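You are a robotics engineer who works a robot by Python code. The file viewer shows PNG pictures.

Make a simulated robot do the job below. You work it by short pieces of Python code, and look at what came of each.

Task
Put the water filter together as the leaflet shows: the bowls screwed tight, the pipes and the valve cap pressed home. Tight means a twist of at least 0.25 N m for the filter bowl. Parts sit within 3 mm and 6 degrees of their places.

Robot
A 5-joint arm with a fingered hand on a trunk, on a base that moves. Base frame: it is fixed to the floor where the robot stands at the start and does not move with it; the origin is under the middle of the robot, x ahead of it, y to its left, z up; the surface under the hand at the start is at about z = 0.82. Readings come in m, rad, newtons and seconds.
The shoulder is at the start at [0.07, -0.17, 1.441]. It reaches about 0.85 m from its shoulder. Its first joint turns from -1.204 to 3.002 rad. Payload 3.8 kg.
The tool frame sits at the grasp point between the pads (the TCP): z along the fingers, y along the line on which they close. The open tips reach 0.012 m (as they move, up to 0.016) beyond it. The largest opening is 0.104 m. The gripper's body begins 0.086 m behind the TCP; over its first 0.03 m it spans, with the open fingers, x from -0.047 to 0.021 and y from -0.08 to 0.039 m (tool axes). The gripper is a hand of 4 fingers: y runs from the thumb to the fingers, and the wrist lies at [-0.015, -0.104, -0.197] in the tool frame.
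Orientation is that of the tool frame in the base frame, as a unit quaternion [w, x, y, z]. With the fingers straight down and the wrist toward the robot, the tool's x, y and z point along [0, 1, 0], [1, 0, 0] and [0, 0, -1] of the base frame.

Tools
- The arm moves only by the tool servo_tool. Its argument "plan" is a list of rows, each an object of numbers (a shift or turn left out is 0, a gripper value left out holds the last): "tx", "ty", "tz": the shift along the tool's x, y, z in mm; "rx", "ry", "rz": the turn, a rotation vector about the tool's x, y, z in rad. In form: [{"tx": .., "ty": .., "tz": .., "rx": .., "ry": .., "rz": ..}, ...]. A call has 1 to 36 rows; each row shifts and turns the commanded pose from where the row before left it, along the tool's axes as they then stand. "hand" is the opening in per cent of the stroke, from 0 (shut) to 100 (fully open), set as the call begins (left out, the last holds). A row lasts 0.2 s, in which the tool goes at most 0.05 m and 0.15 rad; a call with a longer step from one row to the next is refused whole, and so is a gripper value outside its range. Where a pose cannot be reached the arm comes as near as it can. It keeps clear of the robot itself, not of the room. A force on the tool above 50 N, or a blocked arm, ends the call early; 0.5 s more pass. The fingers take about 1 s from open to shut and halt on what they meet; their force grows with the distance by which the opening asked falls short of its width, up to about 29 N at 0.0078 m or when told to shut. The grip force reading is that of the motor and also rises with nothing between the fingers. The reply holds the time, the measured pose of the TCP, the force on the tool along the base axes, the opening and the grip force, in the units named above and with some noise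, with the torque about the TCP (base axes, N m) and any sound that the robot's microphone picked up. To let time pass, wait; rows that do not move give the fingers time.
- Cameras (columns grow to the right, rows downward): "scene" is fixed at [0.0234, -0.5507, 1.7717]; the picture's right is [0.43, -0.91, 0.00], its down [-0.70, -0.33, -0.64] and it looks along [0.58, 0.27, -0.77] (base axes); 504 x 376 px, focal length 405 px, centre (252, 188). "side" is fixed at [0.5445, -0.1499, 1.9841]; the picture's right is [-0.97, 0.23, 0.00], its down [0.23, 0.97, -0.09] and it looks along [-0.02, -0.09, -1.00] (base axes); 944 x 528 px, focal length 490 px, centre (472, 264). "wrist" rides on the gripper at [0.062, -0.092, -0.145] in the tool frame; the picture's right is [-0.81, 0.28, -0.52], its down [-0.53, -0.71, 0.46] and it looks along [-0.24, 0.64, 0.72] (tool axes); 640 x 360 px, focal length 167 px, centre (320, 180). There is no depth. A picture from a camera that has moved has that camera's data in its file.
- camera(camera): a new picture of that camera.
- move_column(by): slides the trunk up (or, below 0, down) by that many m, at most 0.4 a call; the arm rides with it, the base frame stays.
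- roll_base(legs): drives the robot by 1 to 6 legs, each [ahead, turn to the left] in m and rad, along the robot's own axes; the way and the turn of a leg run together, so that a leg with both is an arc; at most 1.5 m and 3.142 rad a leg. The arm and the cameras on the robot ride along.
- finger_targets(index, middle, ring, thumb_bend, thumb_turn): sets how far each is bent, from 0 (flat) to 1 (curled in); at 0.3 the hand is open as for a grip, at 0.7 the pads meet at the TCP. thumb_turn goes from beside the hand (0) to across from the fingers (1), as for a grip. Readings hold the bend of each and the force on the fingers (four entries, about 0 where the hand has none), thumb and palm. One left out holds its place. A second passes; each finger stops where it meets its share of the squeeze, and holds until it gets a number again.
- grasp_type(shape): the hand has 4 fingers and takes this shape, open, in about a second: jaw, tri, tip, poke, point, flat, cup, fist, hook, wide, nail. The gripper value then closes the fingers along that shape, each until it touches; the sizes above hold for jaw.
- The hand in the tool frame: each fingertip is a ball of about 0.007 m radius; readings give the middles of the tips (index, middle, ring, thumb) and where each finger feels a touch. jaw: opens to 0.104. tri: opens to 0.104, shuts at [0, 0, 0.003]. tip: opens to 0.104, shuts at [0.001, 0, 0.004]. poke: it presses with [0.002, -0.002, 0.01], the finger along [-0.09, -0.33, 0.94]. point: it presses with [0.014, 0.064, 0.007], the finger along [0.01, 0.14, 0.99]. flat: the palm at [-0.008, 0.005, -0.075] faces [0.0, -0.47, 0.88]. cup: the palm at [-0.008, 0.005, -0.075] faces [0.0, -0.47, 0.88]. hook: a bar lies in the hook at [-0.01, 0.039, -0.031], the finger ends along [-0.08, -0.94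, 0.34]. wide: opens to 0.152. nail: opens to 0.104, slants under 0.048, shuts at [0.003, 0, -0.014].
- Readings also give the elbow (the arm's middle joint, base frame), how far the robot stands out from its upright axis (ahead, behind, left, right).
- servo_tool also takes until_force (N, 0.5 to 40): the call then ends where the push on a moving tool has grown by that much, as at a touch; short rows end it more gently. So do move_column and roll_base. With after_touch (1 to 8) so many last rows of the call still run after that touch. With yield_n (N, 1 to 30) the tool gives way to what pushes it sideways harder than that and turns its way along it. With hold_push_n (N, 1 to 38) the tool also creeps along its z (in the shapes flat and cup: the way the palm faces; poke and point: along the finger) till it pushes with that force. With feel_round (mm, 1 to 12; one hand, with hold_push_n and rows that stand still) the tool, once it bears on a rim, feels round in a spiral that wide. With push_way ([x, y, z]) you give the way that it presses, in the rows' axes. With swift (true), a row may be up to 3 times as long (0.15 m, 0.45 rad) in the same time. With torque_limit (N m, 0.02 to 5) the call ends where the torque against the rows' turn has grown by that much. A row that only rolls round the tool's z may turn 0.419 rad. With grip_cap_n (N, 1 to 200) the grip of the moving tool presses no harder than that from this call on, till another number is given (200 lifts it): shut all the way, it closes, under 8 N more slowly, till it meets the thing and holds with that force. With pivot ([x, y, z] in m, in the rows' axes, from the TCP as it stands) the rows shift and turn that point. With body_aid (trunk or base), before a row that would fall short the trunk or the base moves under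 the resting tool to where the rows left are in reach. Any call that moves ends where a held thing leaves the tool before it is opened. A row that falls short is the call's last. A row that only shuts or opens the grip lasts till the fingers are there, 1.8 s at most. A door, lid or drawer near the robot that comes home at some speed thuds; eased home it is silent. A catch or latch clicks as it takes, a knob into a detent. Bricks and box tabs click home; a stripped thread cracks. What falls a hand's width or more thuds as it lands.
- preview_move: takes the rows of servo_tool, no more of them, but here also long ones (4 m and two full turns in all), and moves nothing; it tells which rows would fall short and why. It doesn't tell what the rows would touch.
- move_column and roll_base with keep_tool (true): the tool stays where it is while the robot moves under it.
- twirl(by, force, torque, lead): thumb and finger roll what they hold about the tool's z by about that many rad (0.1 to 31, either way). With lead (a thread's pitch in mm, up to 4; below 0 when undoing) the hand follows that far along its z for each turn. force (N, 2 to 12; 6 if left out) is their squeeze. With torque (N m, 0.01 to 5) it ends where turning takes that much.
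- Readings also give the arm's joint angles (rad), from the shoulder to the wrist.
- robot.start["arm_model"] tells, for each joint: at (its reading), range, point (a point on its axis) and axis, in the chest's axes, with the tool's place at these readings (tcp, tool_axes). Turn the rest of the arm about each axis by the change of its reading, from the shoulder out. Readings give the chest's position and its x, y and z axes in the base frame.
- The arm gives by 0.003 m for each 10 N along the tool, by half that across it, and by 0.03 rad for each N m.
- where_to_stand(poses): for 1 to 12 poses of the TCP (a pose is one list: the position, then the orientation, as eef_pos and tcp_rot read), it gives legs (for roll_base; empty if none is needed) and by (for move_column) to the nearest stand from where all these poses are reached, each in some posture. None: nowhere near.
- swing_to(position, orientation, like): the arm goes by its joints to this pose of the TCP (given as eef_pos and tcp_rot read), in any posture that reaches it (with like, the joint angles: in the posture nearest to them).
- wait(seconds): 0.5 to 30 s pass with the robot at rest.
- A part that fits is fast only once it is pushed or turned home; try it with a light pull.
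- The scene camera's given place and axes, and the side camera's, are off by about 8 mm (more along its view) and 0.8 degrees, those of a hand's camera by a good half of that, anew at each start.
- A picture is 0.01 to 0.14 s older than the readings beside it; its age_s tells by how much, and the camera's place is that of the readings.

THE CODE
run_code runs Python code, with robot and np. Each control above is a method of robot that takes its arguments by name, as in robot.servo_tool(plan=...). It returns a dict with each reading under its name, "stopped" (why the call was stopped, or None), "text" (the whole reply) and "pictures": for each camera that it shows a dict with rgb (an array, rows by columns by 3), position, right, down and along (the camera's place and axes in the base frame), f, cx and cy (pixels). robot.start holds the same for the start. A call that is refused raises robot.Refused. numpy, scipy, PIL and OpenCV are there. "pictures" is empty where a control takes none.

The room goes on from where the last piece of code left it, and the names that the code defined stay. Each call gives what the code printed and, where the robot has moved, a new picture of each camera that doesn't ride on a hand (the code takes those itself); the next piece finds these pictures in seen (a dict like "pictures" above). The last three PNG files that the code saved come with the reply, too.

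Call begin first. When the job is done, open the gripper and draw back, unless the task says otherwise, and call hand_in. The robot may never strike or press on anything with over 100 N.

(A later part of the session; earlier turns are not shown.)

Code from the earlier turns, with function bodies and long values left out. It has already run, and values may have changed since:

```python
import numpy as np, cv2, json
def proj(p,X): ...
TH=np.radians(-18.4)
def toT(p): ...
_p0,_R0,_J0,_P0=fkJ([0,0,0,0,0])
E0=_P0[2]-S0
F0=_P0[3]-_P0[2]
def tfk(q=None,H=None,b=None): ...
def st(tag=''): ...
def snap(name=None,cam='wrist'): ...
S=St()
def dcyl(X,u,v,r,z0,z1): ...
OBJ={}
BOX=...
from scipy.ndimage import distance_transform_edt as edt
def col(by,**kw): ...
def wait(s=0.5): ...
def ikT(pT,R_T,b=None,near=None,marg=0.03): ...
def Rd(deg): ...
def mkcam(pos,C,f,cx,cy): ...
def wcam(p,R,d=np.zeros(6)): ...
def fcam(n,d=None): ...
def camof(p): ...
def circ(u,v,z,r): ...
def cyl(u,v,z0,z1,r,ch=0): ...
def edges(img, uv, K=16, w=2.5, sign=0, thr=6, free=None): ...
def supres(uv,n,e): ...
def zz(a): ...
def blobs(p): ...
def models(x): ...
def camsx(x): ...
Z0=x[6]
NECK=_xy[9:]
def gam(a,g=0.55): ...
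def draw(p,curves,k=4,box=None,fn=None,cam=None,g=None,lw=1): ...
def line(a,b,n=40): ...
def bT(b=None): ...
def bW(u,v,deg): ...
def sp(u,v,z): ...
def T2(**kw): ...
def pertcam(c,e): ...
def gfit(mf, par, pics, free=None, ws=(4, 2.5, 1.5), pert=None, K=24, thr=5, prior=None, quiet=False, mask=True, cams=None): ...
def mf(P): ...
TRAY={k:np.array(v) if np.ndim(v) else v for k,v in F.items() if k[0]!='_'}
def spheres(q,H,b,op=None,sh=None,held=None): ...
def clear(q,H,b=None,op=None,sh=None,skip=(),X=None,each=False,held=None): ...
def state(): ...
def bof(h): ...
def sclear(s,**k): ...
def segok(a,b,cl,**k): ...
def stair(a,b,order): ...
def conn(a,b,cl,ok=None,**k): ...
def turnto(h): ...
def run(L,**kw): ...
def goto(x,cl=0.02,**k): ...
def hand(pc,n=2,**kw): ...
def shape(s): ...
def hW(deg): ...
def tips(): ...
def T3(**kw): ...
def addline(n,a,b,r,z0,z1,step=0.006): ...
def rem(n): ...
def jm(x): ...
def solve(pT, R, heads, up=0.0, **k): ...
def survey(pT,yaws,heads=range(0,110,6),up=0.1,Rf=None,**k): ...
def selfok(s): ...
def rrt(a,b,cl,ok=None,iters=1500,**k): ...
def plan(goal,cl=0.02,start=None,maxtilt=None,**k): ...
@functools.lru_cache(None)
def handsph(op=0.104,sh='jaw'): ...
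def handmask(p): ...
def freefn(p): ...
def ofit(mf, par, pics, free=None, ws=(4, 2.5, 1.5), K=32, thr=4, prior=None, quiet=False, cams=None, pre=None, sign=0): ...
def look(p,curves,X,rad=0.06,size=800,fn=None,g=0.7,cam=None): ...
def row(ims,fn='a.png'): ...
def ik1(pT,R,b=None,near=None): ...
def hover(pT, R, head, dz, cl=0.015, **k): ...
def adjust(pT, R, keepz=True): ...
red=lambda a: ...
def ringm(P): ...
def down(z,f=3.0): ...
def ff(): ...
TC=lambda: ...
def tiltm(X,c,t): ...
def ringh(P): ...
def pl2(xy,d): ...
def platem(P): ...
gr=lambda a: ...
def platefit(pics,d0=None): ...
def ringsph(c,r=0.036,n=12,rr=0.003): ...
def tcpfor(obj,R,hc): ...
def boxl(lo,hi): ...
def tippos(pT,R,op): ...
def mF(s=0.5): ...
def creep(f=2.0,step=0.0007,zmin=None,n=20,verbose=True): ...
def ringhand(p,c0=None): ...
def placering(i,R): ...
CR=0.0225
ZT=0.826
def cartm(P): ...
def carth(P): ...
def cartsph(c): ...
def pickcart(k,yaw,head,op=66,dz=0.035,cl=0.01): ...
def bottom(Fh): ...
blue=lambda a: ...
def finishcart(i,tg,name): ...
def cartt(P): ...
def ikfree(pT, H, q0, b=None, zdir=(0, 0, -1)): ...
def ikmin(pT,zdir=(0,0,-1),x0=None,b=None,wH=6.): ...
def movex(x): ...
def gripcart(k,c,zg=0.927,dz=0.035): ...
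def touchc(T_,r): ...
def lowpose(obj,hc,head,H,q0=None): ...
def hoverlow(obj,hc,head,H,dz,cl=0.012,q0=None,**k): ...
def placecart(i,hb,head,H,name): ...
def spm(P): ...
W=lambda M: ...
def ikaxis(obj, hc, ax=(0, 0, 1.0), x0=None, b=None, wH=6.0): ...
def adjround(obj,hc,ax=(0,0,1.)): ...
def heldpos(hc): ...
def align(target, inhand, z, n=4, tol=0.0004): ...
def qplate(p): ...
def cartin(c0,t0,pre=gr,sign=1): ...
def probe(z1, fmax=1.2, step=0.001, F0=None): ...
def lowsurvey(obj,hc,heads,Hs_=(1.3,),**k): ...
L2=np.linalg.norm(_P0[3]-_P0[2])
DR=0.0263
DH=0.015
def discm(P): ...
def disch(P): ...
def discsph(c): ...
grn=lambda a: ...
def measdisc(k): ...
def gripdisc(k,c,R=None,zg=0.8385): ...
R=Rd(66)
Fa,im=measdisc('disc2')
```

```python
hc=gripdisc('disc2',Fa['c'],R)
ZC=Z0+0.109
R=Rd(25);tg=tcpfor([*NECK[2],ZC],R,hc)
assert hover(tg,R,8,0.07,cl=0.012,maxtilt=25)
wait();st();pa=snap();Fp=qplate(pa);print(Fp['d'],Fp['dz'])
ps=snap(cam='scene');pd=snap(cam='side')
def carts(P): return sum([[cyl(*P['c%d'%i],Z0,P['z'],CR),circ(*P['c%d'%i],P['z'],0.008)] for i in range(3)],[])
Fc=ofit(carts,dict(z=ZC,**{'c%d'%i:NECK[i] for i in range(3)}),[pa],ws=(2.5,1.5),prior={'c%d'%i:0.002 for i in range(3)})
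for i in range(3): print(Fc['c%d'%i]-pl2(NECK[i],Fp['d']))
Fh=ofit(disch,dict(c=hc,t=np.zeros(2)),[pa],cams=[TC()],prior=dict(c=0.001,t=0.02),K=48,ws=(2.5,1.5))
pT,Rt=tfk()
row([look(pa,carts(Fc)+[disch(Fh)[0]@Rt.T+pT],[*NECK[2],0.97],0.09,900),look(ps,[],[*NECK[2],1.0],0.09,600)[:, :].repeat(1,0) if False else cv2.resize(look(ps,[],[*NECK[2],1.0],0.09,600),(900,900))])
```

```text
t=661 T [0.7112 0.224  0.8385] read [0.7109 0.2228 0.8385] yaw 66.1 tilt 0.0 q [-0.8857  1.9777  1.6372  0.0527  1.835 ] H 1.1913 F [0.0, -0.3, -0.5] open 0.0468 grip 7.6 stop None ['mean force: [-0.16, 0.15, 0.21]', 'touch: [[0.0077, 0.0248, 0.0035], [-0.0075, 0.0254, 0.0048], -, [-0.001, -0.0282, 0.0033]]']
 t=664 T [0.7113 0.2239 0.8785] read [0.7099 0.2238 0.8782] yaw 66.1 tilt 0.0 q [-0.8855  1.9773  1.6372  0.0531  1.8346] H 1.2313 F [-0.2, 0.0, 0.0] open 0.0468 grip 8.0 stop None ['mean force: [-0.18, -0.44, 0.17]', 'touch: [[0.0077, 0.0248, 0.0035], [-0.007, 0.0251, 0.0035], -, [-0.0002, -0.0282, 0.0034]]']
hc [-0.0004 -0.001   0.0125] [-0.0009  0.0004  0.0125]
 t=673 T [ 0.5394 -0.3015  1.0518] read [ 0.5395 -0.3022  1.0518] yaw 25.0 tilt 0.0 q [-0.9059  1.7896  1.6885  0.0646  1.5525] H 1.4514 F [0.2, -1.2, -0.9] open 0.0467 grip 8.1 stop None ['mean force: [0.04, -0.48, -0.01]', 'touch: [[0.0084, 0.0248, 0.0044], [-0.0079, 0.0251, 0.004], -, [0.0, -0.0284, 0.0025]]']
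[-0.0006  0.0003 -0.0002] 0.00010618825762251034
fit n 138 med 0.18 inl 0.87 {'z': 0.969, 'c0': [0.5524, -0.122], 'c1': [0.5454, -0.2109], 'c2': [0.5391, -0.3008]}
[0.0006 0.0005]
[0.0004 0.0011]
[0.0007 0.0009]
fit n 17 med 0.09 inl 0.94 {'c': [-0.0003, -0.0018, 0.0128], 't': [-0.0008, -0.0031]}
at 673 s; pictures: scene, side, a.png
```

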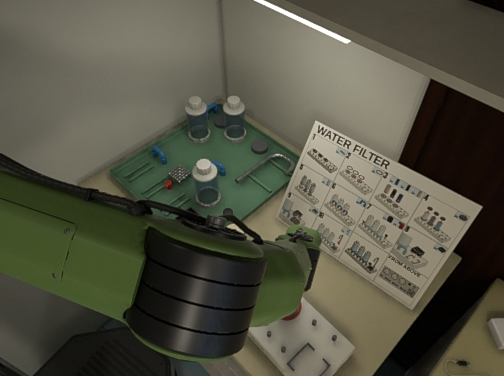

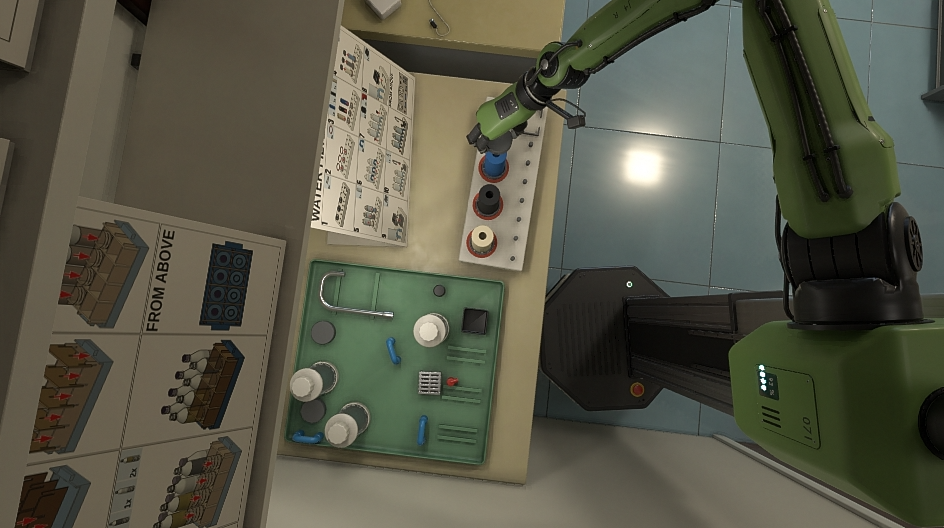

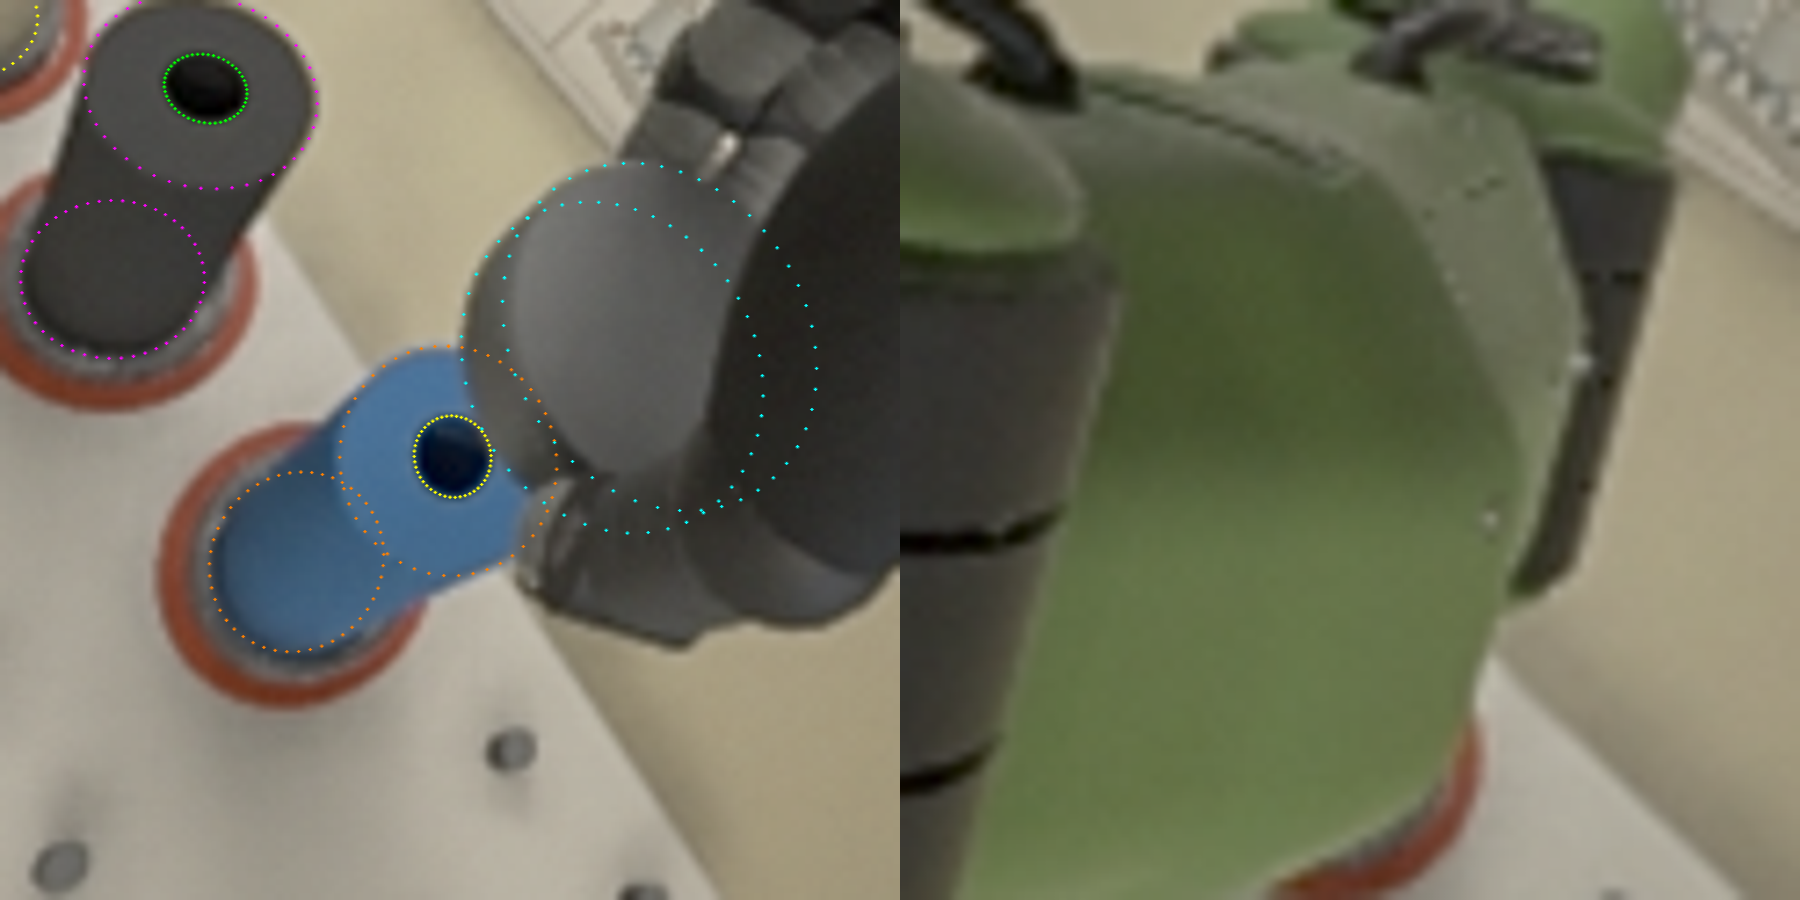

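```python
COFF=[Fc['c%d'%i]-np.array([0.0006,0.0008])-pl2(NECK[i],Fp['d']) for i in range(3)]
CAPPED=set();ZC=0.9692
def cartall(P):
    L_=[]
    for i in range(3):
        c=NECK[i]+COFF[i]+P['d']
        L_+=[cyl(*c,ZC-0.011+P['dz'],ZC+0.004+P['dz'],DR)] if i in CAPPED else [cyl(*c,Z0+P['dz'],ZC+P['dz'],CR),circ(*c,ZC+P['dz'],0.008)]
    return L_
def maskheld(p,M):
    # add the held thing to the picture's hidden area
    m=handmask(p)
    for X in M: cv2.fillConvexPoly(m,cv2.convexHull(proj(TC(),X).round().astype(np.int32)),1)
    m=cv2.dilate(m,np.ones((3,3),np.uint8));m=np.pad(1-m,1);q=dict(p);q['free']=(edt(m)-edt(1-m))[1:-1,1:-1];return q
def placedisc(i,hc):
    Fh={'c':hc.copy(),'t':np.zeros(2)}
    def inh(p):
        F2=ofit(disch,dict(c=hc,t=np.zeros(2)),[p],cams=[TC()],prior=dict(c=0.0004,t=0.01),K=48,ws=(2,1.5),quiet=True);Fh.update(F2);return np.r_[F2['c'][:2],hc[2]],np.array([0,0,1.])
    def tar(p):
        F2=ofit(cartall,dict(d=np.zeros(2),dz=0.),[maskheld(p,disch(Fh))],ws=(2.5,1.5),prior=dict(dz=0.0004),quiet=True);Fq=qplate(p)
        c1=NECK[i]+COFF[i]+F2['d'];c2=pl2(NECK[i],Fq['d'])+COFF[i];print('   cart-plate',((c1-c2)*1000).round(1));return 0.6*c1+0.4*c2
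    down(ZC+0.007+hc[2],4)
    p,c,hb,ax=align(tar,inh,ZC+0.005,n=3,tol=0.0006)
    ok,F_=probe(ZC-0.014+hc[2],0.9);print(ok,F_,'bottom under top by',ZC-heldpos(hb)[2])
    return look(snap(),[],[*NECK[i],ZC],0.06,600),ZC-heldpos(hb)[2]
im,dep=placedisc(2,np.array([-0.0003,-0.0014,0.0125]));row([im])
```

```text
cart-plate [0.6 0.9]
  align err [1.6 1.5] tilt 0.0 hb [-0.2 -2.4 12.5]
   cart-plate [0.4 0.8]
  align err [-0.7 -0.8] tilt 0.0 hb [-0.2 -2.4 12.5]
   cart-plate [0.6 0.8]
  align err [0.2 0.2] tilt 0.0 hb [-0.3 -2.7 12.5]
  contact at 0.9692 [-1.1  0.2  3.4]
False [-1.0608  0.2267  3.435 ] bottom under top by 0.012545039808361635
at 703 s; pictures: scene, side, a.png
```

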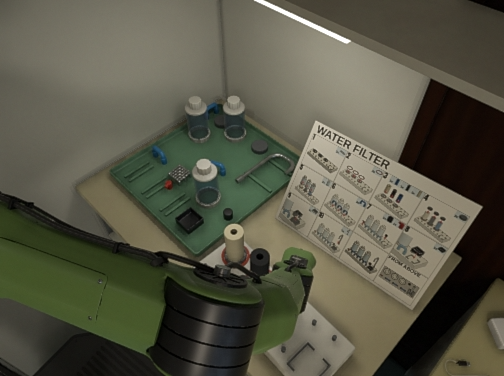

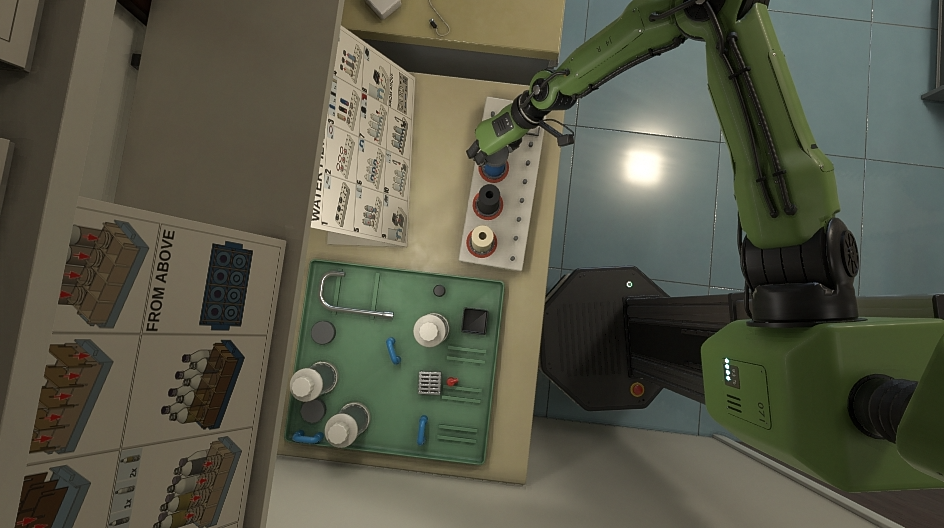

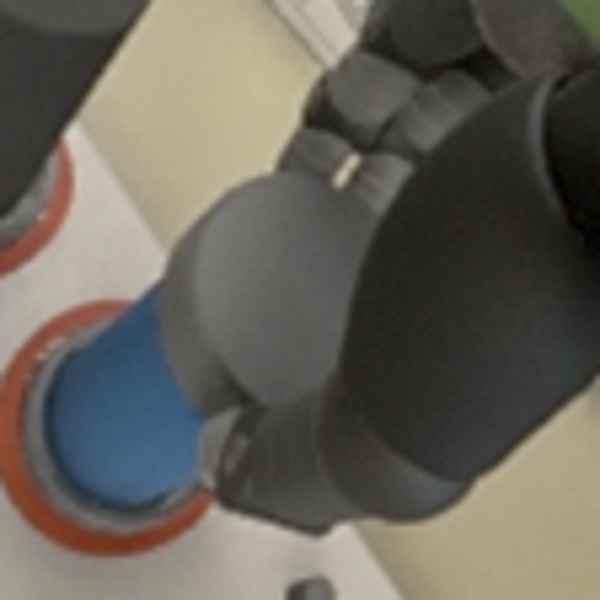

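```python
def releasedisc(i,name):
    hand(64,4);S.held=None;wait();CAPPED.add(i);OBJ[name+':cap']=[*NECK[i],0.027,0.955,ZC+0.004];col(0.045);wait();st();p=snap()
    Fq=qplate(p);F2=ofit(discm,dict(c=NECK[i],z=ZC-0.012),[p],ws=(2.5,1.5),prior=dict(z=0.001));print('cap off neck',F2['c']-pl2(NECK[i],Fq['d']))
    return look(p,discm(F2),[*NECK[i],ZC-0.02],0.08,600)
row([releasedisc(2,'cblue')])
for y in (45,50,55):
    for c_,n_,s_ in solve([*TRAY['disc1'],0.8385],Rd(y),range(48,80,4),0.15,op=0.062,sh='tri',skip=('disc1','floor','table')):
        if s_[5]>1.0: print(y,round(np.degrees(s_[6]-TH)),s_[:6].round(2),sclear(s_,op=0.062,skip=('disc1','floor','table'),each=3))
```

```text
t=707 T [ 0.5412 -0.3     1.0141] read [ 0.5401 -0.3009  1.0145] yaw 25.0 tilt 0.1 q [-0.904   1.7943  1.6917  0.0622  1.5573] H 1.4123 F [0.2, 0.1, -0.1] open 0.0644 grip 0.1 stop None ['mean force: [0.27, 0.42, 0.17]']
fit n 24 med 0.08 inl 0.92 {'c': [0.5383, -0.3008], 'z': 0.9615}
cap off neck [-0.0015  0.0007]
45 52 [-0.97  2.12  0.81  0.68  2.22  1.05] {'rimB': 0.0031, 'tap:11': 0.0124, 'tap:12': 0.0144}
45 56 [-0.99  2.01  0.82  0.63  2.17  1.09] {'rimB': 0.0031, 'tap:11': 0.0124, 'tap:12': 0.0144}
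45 60 [-1.    1.9   0.8   0.61  2.12  1.12] {'rimB': 0.0031, 'tap:11': 0.0124, 'tap:12': 0.0144}
45 64 [-1.    1.8   0.76  0.6   2.07  1.14] {'rimB': 0.0031, 'tap:11': 0.0124, 'tap:12': 0.0144}
45 68 [-1.    1.7   0.71  0.62  2.03  1.16] {'rimB': 0.0031, 'tap:11': 0.0124, 'tap:12': 0.0144}
45 72 [-0.99  1.61  0.65  0.65  2.    1.17] {'rimB': 0.0031, 'tap:11': 0.0124, 'tap:12': 0.0144}
45 76 [-0.98  1.52  0.56  0.69  1.97  1.18] {'rimB': 0.0031, 'tap:11': 0.0124, 'tap:12': 0.0144}
50 52 [-0.94  2.14  0.72  0.83  2.16  1.01] {'rimB': 0.0052, 'tap:11': 0.0102, 'tap:12': 0.0112}
50 56 [-0.96  2.02  0.75  0.75  2.1   1.06] {'rimB': 0.0051, 'tap:11': 0.0102, 'tap:12': 0.0112}
50 60 [-0.97  1.91  0.74  0.72  2.05  1.09] {'rimB': 0.0051, 'tap:11': 0.0102, 'tap:12': 0.0112}
50 64 [-0.97  1.8   0.71  0.72  2.    1.12] {'rimB': 0.0051, 'tap:11': 0.0102, 'tap:12': 0.0112}
50 68 [-0.97  1.71  0.65  0.73  1.96  1.14] {'rimB': 0.0051, 'tap:11': 0.0102, 'tap:12': 0.0112}
50 72 [-0.97  1.62  0.58  0.76  1.93  1.15] {'rimB': 0.0051, 'tap:11': 0.0102, 'tap:12': 0.0112}
50 76 [-0.96  1.53  0.49  0.81  1.9   1.16] {'rimB': 0.0051, 'tap:11': 0.0102, 'tap:12': 0.0112}
55 56 [-0.93  2.04  0.65  0.91  2.05  1.02] {'rimB': 0.0075, 'tap:12': 0.0084, 'tap:11': 0.0086}
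55 60 [-0.95  1.92  0.66  0.86  1.99  1.06] {'rimB': 0.0075, 'tap:12': 0.0084, 'tap:11': 0.0086}
55 64 [-0.95  1.82  0.63  0.84  1.94  1.09] {'rimB': 0.0075, 'tap:12': 0.0084, 'tap:11': 0.0086}
55 68 [-0.96  1.72  0.58  0.85  1.9   1.12] {'rimB': 0.0075, 'tap:12': 0.0084, 'tap:11': 0.0087}
55 72 [-0.96  1.63  0.5   0.89  1.87  1.13] {'rimB': 0.0075, 'tap:12': 0.0084, 'tap:11': 0.0087}
55 76 [-0.95  1.55  0.4   0.95  1.85  1.14] {'rimB': 0.0075, 'tap:12': 0.0084, 'tap:11': 0.0087}
at 707 s; pictures: scene, side, a.png
```

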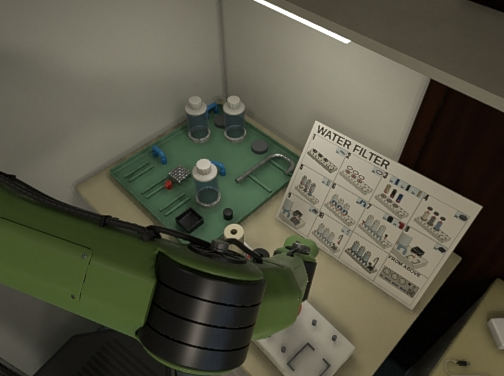

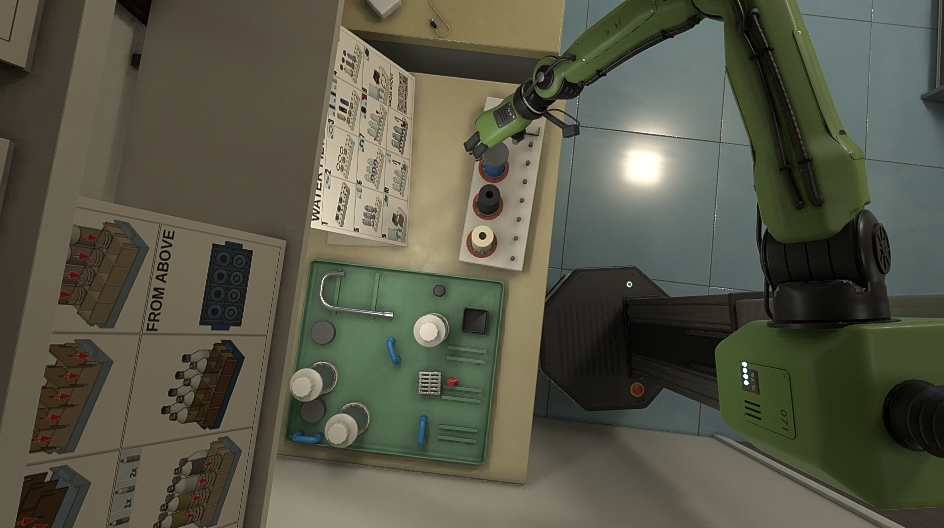

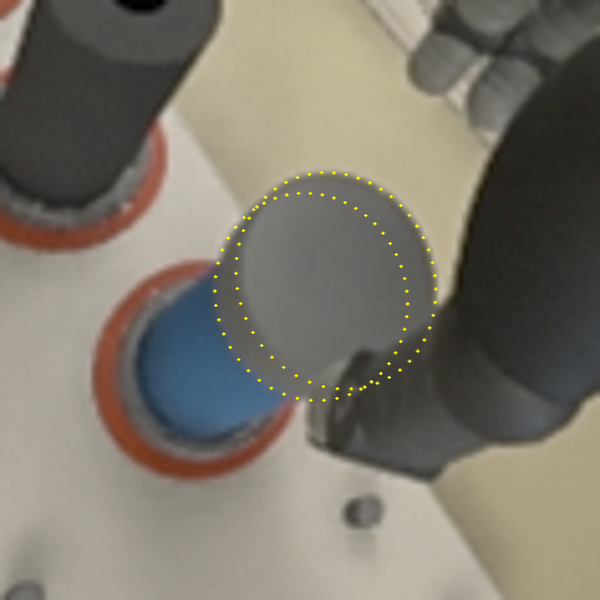

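```python
hand(60);R=Rd(51)
assert hover(np.r_[TRAY['disc1'],0.8385],R,64,0.05,cl=0.015)
print(sclear(state(),each=True))
Fa,im=measdisc('disc1');row([im])
assert np.linalg.norm(Fa['c']-TRAY['disc1'])<0.003
```

```text
{'bowlB': 0.0249, 'tap:12': 0.0354, 'tap:11': 0.0356, 'disc1': 0.0366, 'tap:13': 0.0374}
 t=724 T [0.9005 0.1166 0.8879] read [0.9011 0.1159 0.8858] yaw 50.9 tilt 0.0 q [-0.9704  1.8052  0.695   0.7367  1.9899] H 1.1647 F [-0.4, -0.7, 0.2] open 0.061 grip 0.1 stop None ['mean force: [0.31, -0.09, -0.03]']
fit n 25 med 0.46 inl 0.56 {'c': [0.9008, 0.1175]}
moved [0.0004 0.0006]
at 724 s; pictures: scene, side, a.png
```

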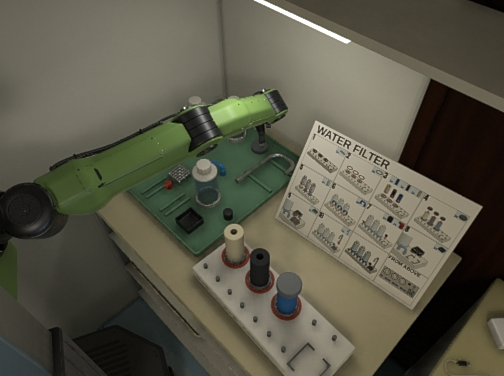

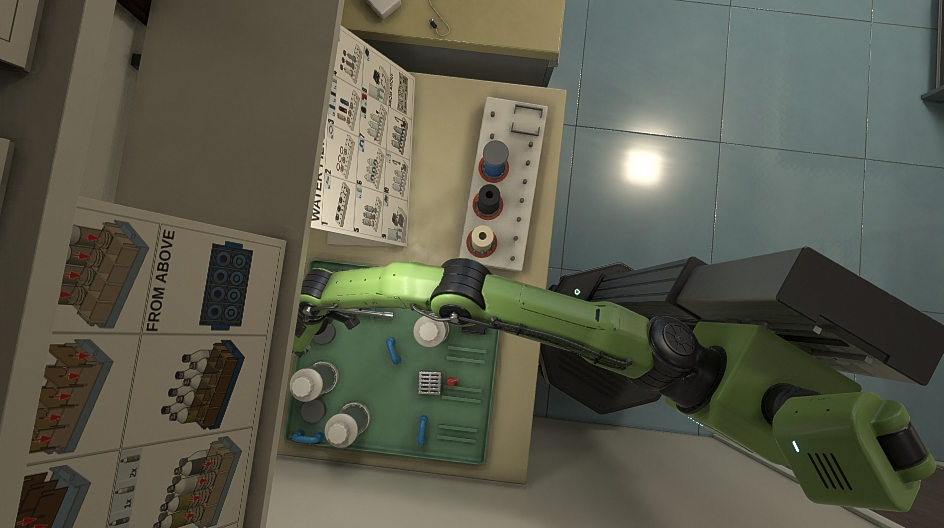

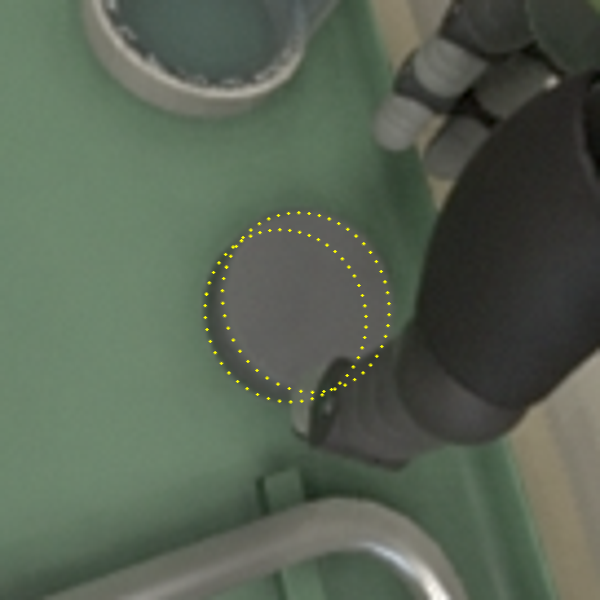

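```python
hc=gripdisc('disc1',Fa['c'],R)
R=Rd(25);tg=tcpfor([*NECK[1],ZC],R,hc)
assert hover(tg,R,14,0.05,cl=0.015,maxtilt=25)
im,dep=placedisc(1,hc+[0,-0.0005,0])
row([im,releasedisc(1,'cblack')] if dep>0.0105 else [im])
```

```text
t=732 T [0.9011 0.1175 0.8385] read [0.9016 0.117  0.8379] yaw 50.9 tilt 0.1 q [-0.9701  1.8069  0.6961  0.7342  1.9908] H 1.1149 F [0.3, -0.4, -0.6] open 0.0477 grip 7.8 stop None ['mean force: [0.01, -0.45, -0.05]', 'touch: [[0.0079, 0.0253, 0.004], [-0.0074, 0.0268, 0.0045], -, [0.0007, -0.027, 0.0031]]']
 t=735 T [0.9012 0.1175 0.8785] read [0.9026 0.1169 0.8773] yaw 50.9 tilt 0.1 q [-0.9699  1.8067  0.6964  0.7334  1.9905] H 1.1549 F [0.3, 0.0, -0.4] open 0.0475 grip 8.1 stop None ['mean force: [-0.09, 0.14, -0.35]', 'touch: [[0.0083, 0.0259, 0.0044], [-0.0083, 0.0266, 0.0041], -, [0.0011, -0.0266, 0.0029]]']
hc [0.0004 0.0004 0.0125] [ 0.0002 -0.0002  0.0125]
   cart-plate [0.1 0.7]
  align err [1.8 0.4] tilt 0.1 hb [ 1.5 -0.5 12.5]
   cart-plate [0.1 0.6]
  align err [-0.6  0.2] tilt 0.1 hb [ 1.5 -0.4 12.5]
  contact at 0.9797 [-0.7 -0.4  1.3]
False [-0.6548 -0.3759  1.29  ] bottom under top by 0.002042057353507598
at 765 s; pictures: scene, side, a.png
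```

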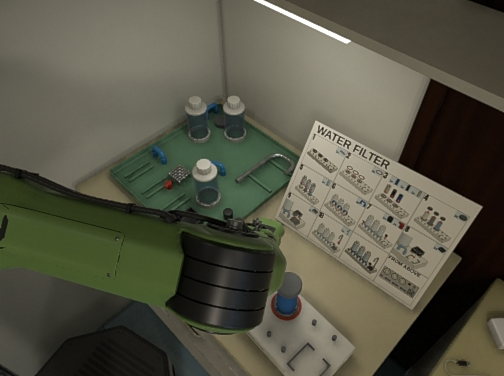

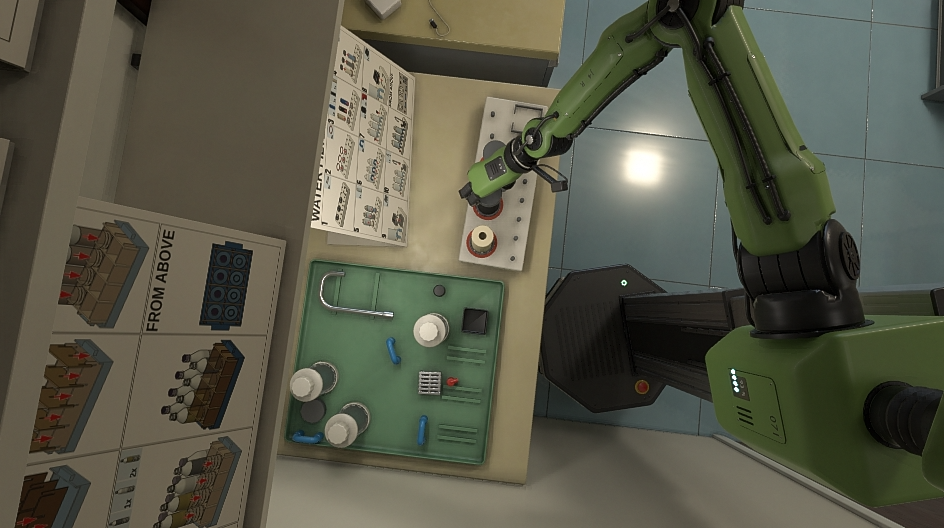

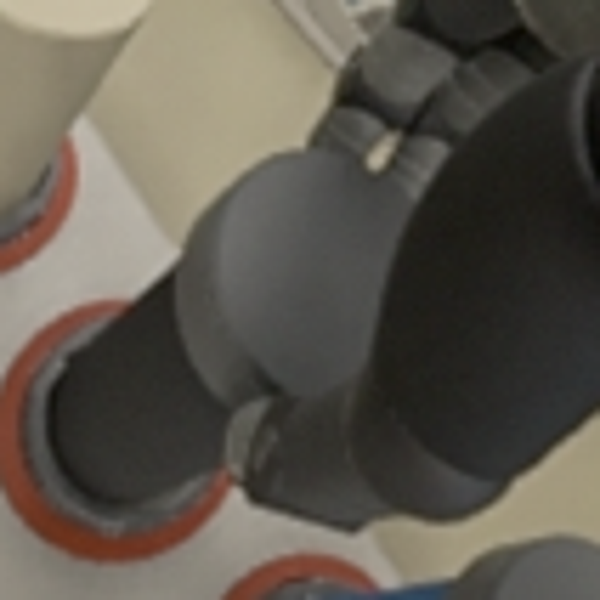

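```python
def mFT(n=6):
    L_=[wait(0.5) for _ in range(n)];return toT(np.mean([r['mean force'] for r in L_],0)),toT(np.mean([r['torque'] for r in L_],0))
f_,t_=mFT(8);Rt=tfk()[1];print(Rt.T@f_,Rt.T@t_,S.r['touch'])
p=snap()
def disch2(P):
    c=P['c'];return [tiltm(cyl(c[0],c[1],c[2]-DH,c[2],DR),c-[0,0,0.009],P['t']),tiltm(circ(c[0],c[1],c[2]-DH,DR-0.001),c-[0,0,0.009],P['t'])]
F2=ofit(disch2,dict(c=hc,t=np.zeros(2)),[p],cams=[TC()],prior=dict(c=0.0004,t=0.1),K=48,ws=(2,1.5),thr=2)
im=look(p,disch2(F2),[0,0,0],0.045,700,cam=TC(),g=0.5)
col(0.004);f_,t_=mFT(8);print(Rt.T@f_,Rt.T@t_)
p=snap();F3=ofit(disch2,dict(c=hc,t=np.zeros(2)),[p],cams=[TC()],prior=dict(c=0.0004,t=0.1),K=48,ws=(2,1.5),thr=2)
row([im,look(p,disch2(F3),[0,0,0],0.045,700,cam=TC(),g=0.5)])
```

```text
[ 0.059  -0.5368 -0.901 ] [ 0.0249 -0.0085 -0.0037] [[0.0085, 0.0274, 0.0042], [-0.0081, 0.0258, 0.0039], None, [0.001, -0.0271, 0.004]]
fit n 37 med 0.40 inl 0.59 {'c': [0.0016, 0.0, 0.0126], 't': [0.0242, 0.0006]}
[ 0.0001 -0.1231  0.0578] [-0.0178  0.013  -0.0138]
fit n 36 med 0.35 inl 0.56 {'c': [0.0016, -0.0, 0.0126], 't': [0.0276, -0.0116]}
at 773 s; pictures: scene, side, a.png
```

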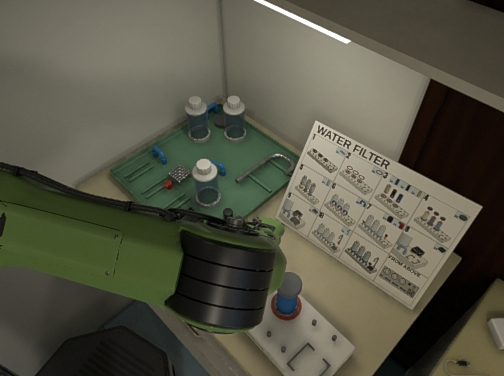

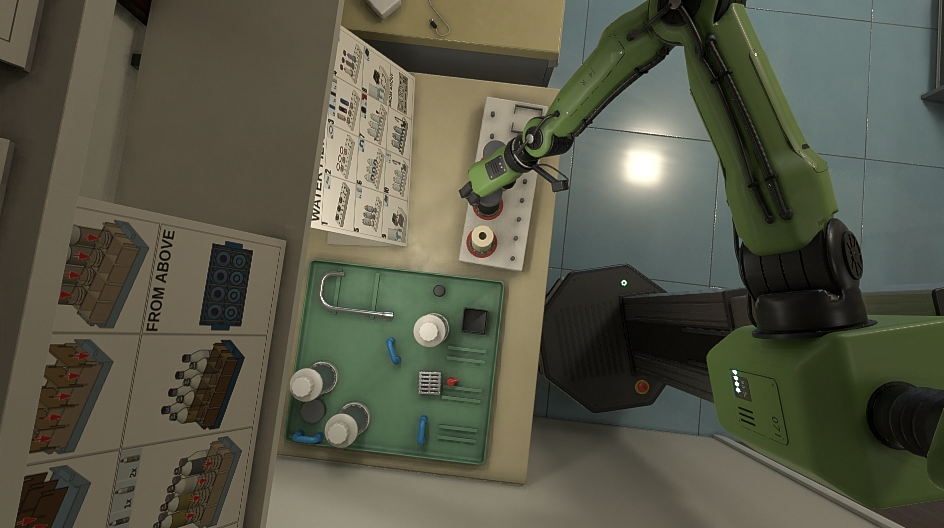

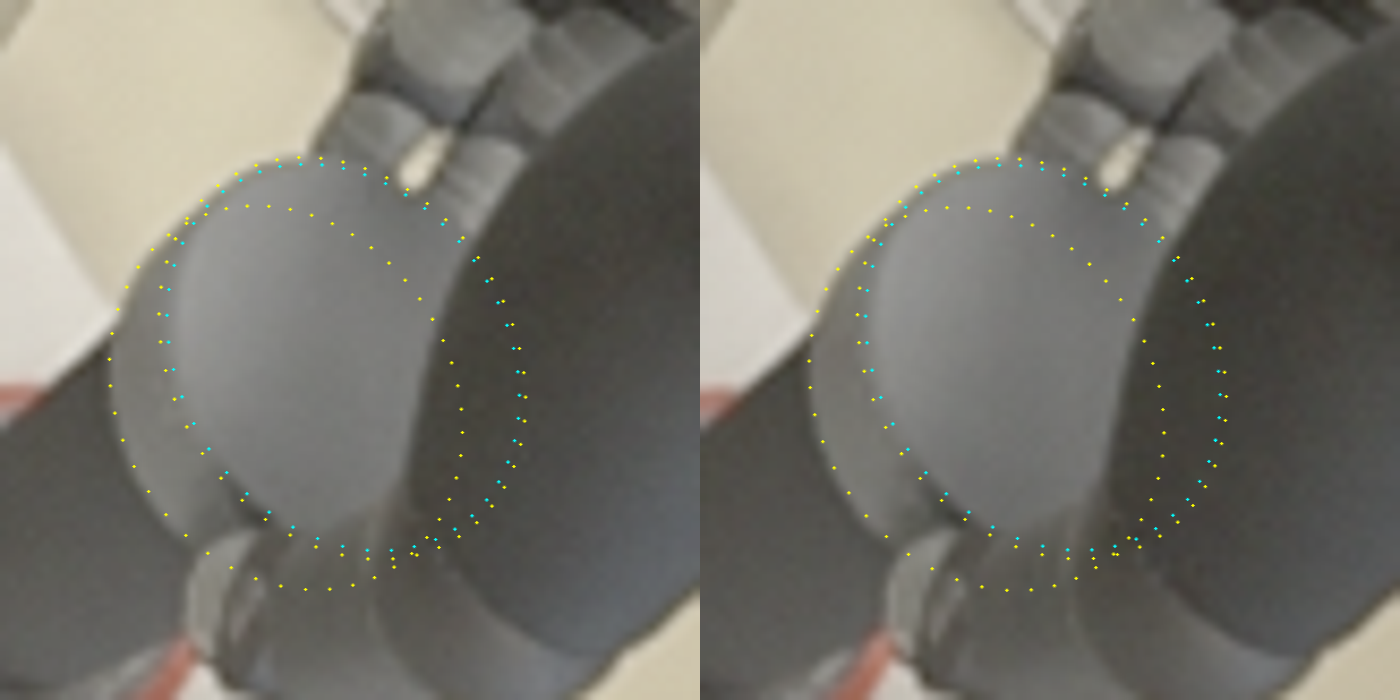

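```python
def nudge(dt,hb=np.zeros(3),ax=None):
    pT,Rt=tfk();ax=Rt.T@[0,0,-1.] if ax is None else ax
    d=Rt@np.r_[dt[:2],0];d[2]=0
    return adjround(heldpos(hb)+d,hb,ax)
nudge([-0.0002,-0.0011])
ok,F_=probe(ZC-0.014+hc[2],1.2);dep=ZC-heldpos(hc)[2];print(ok,F_,dep)
im=look(snap(),[],[*NECK[1],ZC],0.06,600)
row([im,releasedisc(1,'cblack')] if dep>0.0105 else [im])
```

```text
contact at 0.9688 [0.1 0.8 1.7]
False [0.1175 0.7873 1.725 ] 0.012926606565728638
 t=796 T [ 0.5465 -0.2126  1.0138] read [ 0.5471 -0.2133  1.0138] yaw 24.8 tilt 0.2 q [-0.9142  1.7659  1.9016 -0.2101  1.6077] H 1.4220 F [0.8, 0.1, -0.7] open 0.0652 grip 0.0 stop None ['mean force: [-0.09, 0.49, -0.23]']
fit n 24 med 0.06 inl 1.00 {'c': [0.5431, -0.212], 'z': 0.9614}
cap off neck [-0.0024  0.0005]
at 796 s; pictures: scene, side, a.png
```

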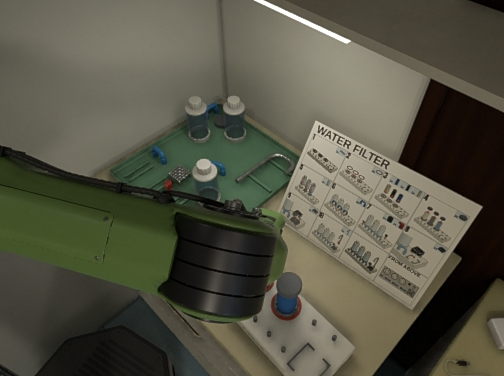

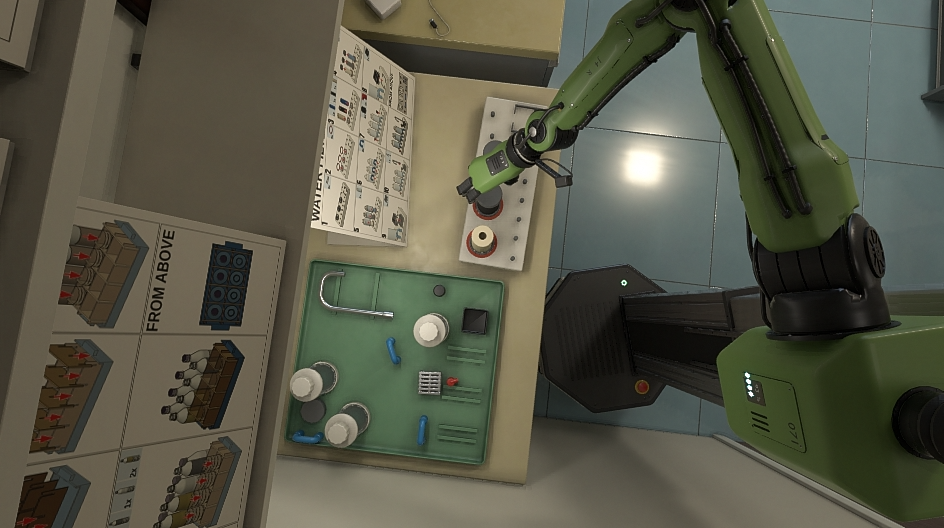

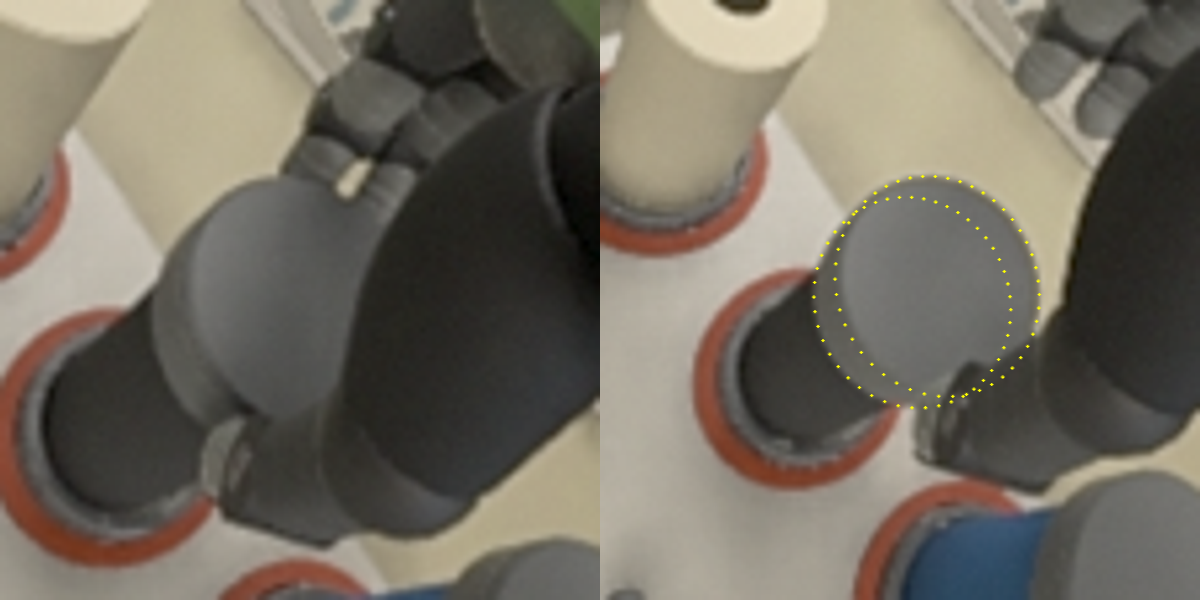

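```python
for sk in (('bowlC','bowlCk'),('bowlB','bowlBk'),('bowlB','bowlBk','bowlC','bowlCk')):
    print('without',sk);sk=sk+('disc3','floor','table')
    lowsurvey([*TRAY['disc3'],0.839],[0,0,0],range(44,76,4),Hs_=(1.12,),op=0.062,skip=sk)
    _=survey([*TRAY['disc3'],0.839],range(20,100,10),heads=range(50,110,6),up=0.15,op=0.062,sh='tri',skip=sk)
for k in ('bowlB','bowlC'):
    print(k);lowsurvey([*TRAY[k],0.966],[0,0,0],range(30,70,6),Hs_=(1.3,),op=0.055,skip=(k,k+'k'))
```

```text
without ('bowlC', 'bowlCk')
48 1.12 [ 1.16  0.45  0.52 -1.09  0.3 ] [10.2  0. ] {'bowlB': -0.0134, 'rimB': -0.0043, 'bowlBk': 0.0019}
52 1.12 [ 1.08  0.53  0.64 -1.17  0.41] [5.2 0. ] {'bowlB': -0.0116, 'rimB': -0.0041, 'bowlBk': 0.0045}
56 1.12 [ 1.01  0.62  0.71 -1.24  0.53] [-0.2  0. ] {'bowlB': -0.0105, 'rimB': -0.0035, 'bowlBk': 0.0056}
60 1.12 [ 0.96  0.7   0.75 -1.29  0.66] [-6.2  0. ] {'bowlB': -0.0088, 'rimB': -0.0025, 'bowlBk': 0.0072}
64 1.12 [ 0.91  0.78  0.76 -1.35  0.79] [-12.7   0. ] {'bowlB': -0.0092, 'rimB': -0.0021, 'bowlBk': 0.0085}
68 1.12 [ 0.88  0.85  0.75 -1.39  0.92] [-19.8   0. ] {'bowlB': -0.0096, 'rimB': -0.0017, 'wallL': 0.0074}
72 1.12 [ 0.86  0.92  0.7  -1.43  1.05] [-27.2   0. ] {'bowlB': -0.0121, 'wallL': -0.0008, 'rimB': -0.0007}
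20 -0.0175 bowlB heads 50 104 5 H 0.84-0.91
30 -0.0197 bowlB heads 56 104 9 H 0.84-0.93
40 -0.0201 bowlB heads 68 104 7 H 0.85-1.17
50 -0.0216 bowlBk heads 68 98 6 H 0.89-1.13
60 -0.0227 bowlBk heads 80 80 1 H 0.99-1.04
without ('bowlB', 'bowlBk')
48 1.12 [ 1.16  0.45  0.52 -1.09  0.3 ] [10.2  0. ] {'bowlCk': -0.0078, 'bowlC': -0.005, 'rimB': -0.0043}
52 1.12 [ 1.08  0.53  0.64 -1.17  0.41] [5.2 0. ] {'bowlCk': -0.0128, 'bowlC': -0.0066, 'rimB': -0.0041}
56 1.12 [ 1.01  0.62  0.71 -1.24  0.53] [-0.2  0. ] {'bowlCk': -0.0173, 'bowlC': -0.0077, 'rimB': -0.0035}
60 1.12 [ 0.96  0.7   0.75 -1.29  0.66] [-6.2  0. ] {'bowlCk': -0.0208, 'bowlC': -0.0082, 'rimB': -0.0025}
64 1.12 [ 0.91  0.78  0.76 -1.35  0.79] [-12.7   0. ] {'bowlCk': -0.0225, 'bowlC': -0.0081, 'rimB': -0.0021}
68 1.12 [ 0.88  0.85  0.75 -1.39  0.92] [-19.8   0. ] {'bowlCk': -0.0228, 'bowlC': -0.01, 'rimB': -0.0017}
72 1.12 [ 0.86  0.92  0.7  -1.43  1.05] [-27.2   0. ] {'bowlCk': -0.0219, 'bowlC': -0.0118, 'wallL': -0.0008}
20 -0.0087 bowlCk heads 50 104 4 H 0.84-0.91
30 -0.0095 bowlCk heads 56 104 5 H 0.84-0.93
40 -0.0055 bowlCk heads 68 104 7 H 0.85-1.17
50 -0.0007 pipe3:4 heads 68 98 6 H 0.89-1.13
60 -0.0043 pipe3:3 heads 80 80 1 H 0.99-1.04
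without ('bowlB', 'bowlBk', 'bowlC', 'bowlCk')
48 1.12 [ 1.16  0.45  0.52 -1.09  0.3 ] [10.2  0. ] {'rimB': -0.0043, 'pipe3:4': 0.0253, 'pipe3:3': 0.0304}
52 1.12 [ 1.08  0.53  0.64 -1.17  0.41] [5.2 0. ] {'rimB': -0.0041, 'pipe3:4': 0.0292, 'bowlA': 0.0293}
56 1.12 [ 1.01  0.62  0.71 -1.24  0.53] [-0.2  0. ] {'rimB': -0.0035, 'bowlA': 0.0263, 'bowlAk': 0.0289}
60 1.12 [ 0.96  0.7   0.75 -1.29  0.66] [-6.2  0. ] {'rimB': -0.0025, 'wallL': 0.0264, 'bowlA': 0.0273}
64 1.12 [ 0.91  0.78  0.76 -1.35  0.79] [-12.7   0. ] {'rimB': -0.0021, 'wallL': 0.0167, 'bowlA': 0.032}
68 1.12 [ 0.88  0.85  0.75 -1.39  0.92] [-19.8   0. ] {'rimB': -0.0017, 'wallL': 0.0074, 'pipe3:0': 0.0279}
72 1.12 [ 0.86  0.92  0.7  -1.43  1.05] [-27.2   0. ] {'wallL': -0.0008, 'rimB': -0.0007, 'pipe3:0': 0.0221}
20 -0.0038 rimB heads 50 104 3 H 0.84-0.91
30 -0.0024 rimB heads 62 104 3 H 0.84-0.93
40 0.0003 rimB heads 74 104 6 H 0.85-1.17
50 -0.0007 pipe3:4 heads 68 98 6 H 0.89-1.13
60 -0.0043 pipe3:3 heads 80 80 1 H 0.99-1.04
bowlB
36 1.3 [ 1.1   0.3   0.5  -0.98  0.23] [10.1  0. ] {'wallB': 0.0468, 'bowlC': 0.0615, 'bowlCk': 0.0735}
42 1.3 [ 0.98  0.42  0.7  -1.11  0.39] [3.6 0. ] {'wallB': 0.0473, 'bowlC': 0.0579, 'bowlCk': 0.0689}
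48 1.3 [ 0.88  0.54  0.82 -1.21  0.57] [-4.  0.] {'wallB': 0.0487, 'bowlC': 0.0537, 'bowlCk': 0.0637}
54 1.3 [ 0.8   0.66  0.87 -1.29  0.78] [-13.4   0. ] {'bowlC': 0.0492, 'wallB': 0.0517, 'bowlCk': 0.0581}
60 1.3 [ 0.75  0.77  0.86 -1.38  1.01] [-24.8   0. ] {'bowlC': 0.045, 'bowlCk': 0.0526, 'wallB': 0.0569}
66 1.3 [ 0.73  0.86  0.77 -1.46  1.23] [-38.1   0. ] {'bowlC': 0.0421, 'bowlCk': 0.0489, 'wallB': 0.0612}
bowlC
30 1.3 [ 0.96  0.04  0.83 -1.15  0.04] [26.1  0. ] {'bowlBk': 0.0591, 'bowlB': 0.062, 'wallL': 0.0755}
36 1.3 [ 0.88  0.16  0.99 -1.23  0.17] [21.4  0. ] {'bowlBk': 0.0574, 'bowlB': 0.0592, 'wallL': 0.066}
42 1.3 [ 0.8   0.28  1.11 -1.31  0.32] [15.5  0. ] {'wallL': 0.0545, 'bowlB': 0.0557, 'bowlBk': 0.0558}
48 1.3 [ 0.73  0.4   1.2  -1.38  0.51] [8.3 0. ] {'wallL': 0.041, 'bowlB': 0.0513, 'bowlBk': 0.0546}
54 1.3 [ 0.65  0.53  1.25 -1.46  0.72] [-0.7  0. ] {'wallL': 0.0251, 'bowlB': 0.046, 'bowlBk': 0.0544}
60 1.3 [ 0.59  0.64  1.27 -1.57  0.97] [-12.5   0. ] {'wallL': 0.0068, 'bowlB': 0.0399, 'bowlBk': 0.0483}
66 1.3 [ 0.57  0.75  1.21 -1.7   1.26] [-28.6   0. ] {'wallL': -0.0124, 'bowlB': 0.0353, 'bowlBk': 0.0429}
at 796 s; pictures: none, as the robot has not moved
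```

```python
BOX['rimB']=([0.953,-0.05,0.8],[0.968,0.38,0.84])
cands=[]
for h,H in ((52,1.15),(56,1.15),(56,1.19),(60,1.17)):
    try: cands.append(lowpose([*TRAY['disc3'],0.839],np.zeros(3),h,H,np.array([1.0,0.6,0.7,-1.2,0.5])))
    except AssertionError: pass
cands+=[c[2] for c in solve([*TRAY['disc3'],0.839],Rd(42),[74,80],0.15)]
sk=('bowlB','bowlBk','bowlC','bowlCk','disc3','floor','table')
spots=[(0.80,0.145),(0.79,0.2),(0.73,0.235),(0.72,0.30),(0.895,0.125),(0.57,0.28),(0.57,0.14),(0.70,-0.0),(0.66,-0.12),(0.66,-0.30)]
print(spots)
for s_ in cands:
    X=spheres(s_[:5],s_[5],bof(s_[6]),0.062,'tri');print(round(np.degrees(s_[6]-TH)),s_[:6].round(2),sclear(s_,op=0.062,skip=sk,each=2))
    print('    ',[round(float(min((dcyl(X[:,:3],u,v,0.036,0.82,0.952)-X[:,3]).min(),(dcyl(X[:,:3],u,v,0.02,0.82,0.976)-X[:,3]).min())),3) for u,v in spots])
```

```text
[(0.8, 0.145), (0.79, 0.2), (0.73, 0.235), (0.72, 0.3), (0.895, 0.125), (0.57, 0.28), (0.57, 0.14), (0.7, -0.0), (0.66, -0.12), (0.66, -0.3)]
52 [ 1.06  0.53  0.56 -1.08  0.42  1.15] {'rimB': -0.0016, 'pipe3:4': 0.0289}
     [0.058, 0.019, 0.005, 0.022, 0.082, 0.048, -0.004, 0.126, 0.207, 0.371]
56 [ 0.99  0.61  0.65 -1.15  0.54  1.15] {'rimB': -0.0012, 'pipe3:4': 0.033}
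     [0.065, 0.023, 0.002, 0.016, 0.084, 0.041, -0.015, 0.125, 0.206, 0.373]
56 [ 0.99  0.59  0.51 -1.01  0.53  1.19] {'rimB': -0.0013, 'pipe3:4': 0.0318}
     [0.067, 0.027, 0.014, 0.022, 0.084, 0.054, 0.023, 0.142, 0.223, 0.386]
60 [ 0.92  0.67  0.64 -1.15  0.68  1.17] {'rimB': -0.0005, 'wallL': 0.028}
     [0.073, 0.03, 0.006, 0.014, 0.085, 0.04, -0.003, 0.134, 0.214, 0.381]
74 [ 1.94  1.04  0.27 -1.46 -0.55  0.85] {'bowlA': 0.0021, 'pipe3:4': 0.0026}
     [0.009, -0.017, -0.022, 0.026, 0.052, 0.012, -0.068, 0.097, 0.205, 0.38]
80 [ 1.94  1.17  0.35 -1.51 -0.58  0.86] {'pipe3:4': 0.0026, 'rimB': 0.0036}
     [0.01, -0.019, -0.029, 0.018, 0.052, -0.002, -0.054, 0.105, 0.216, 0.394]
at 796 s; pictures: none, as the robot has not moved
```

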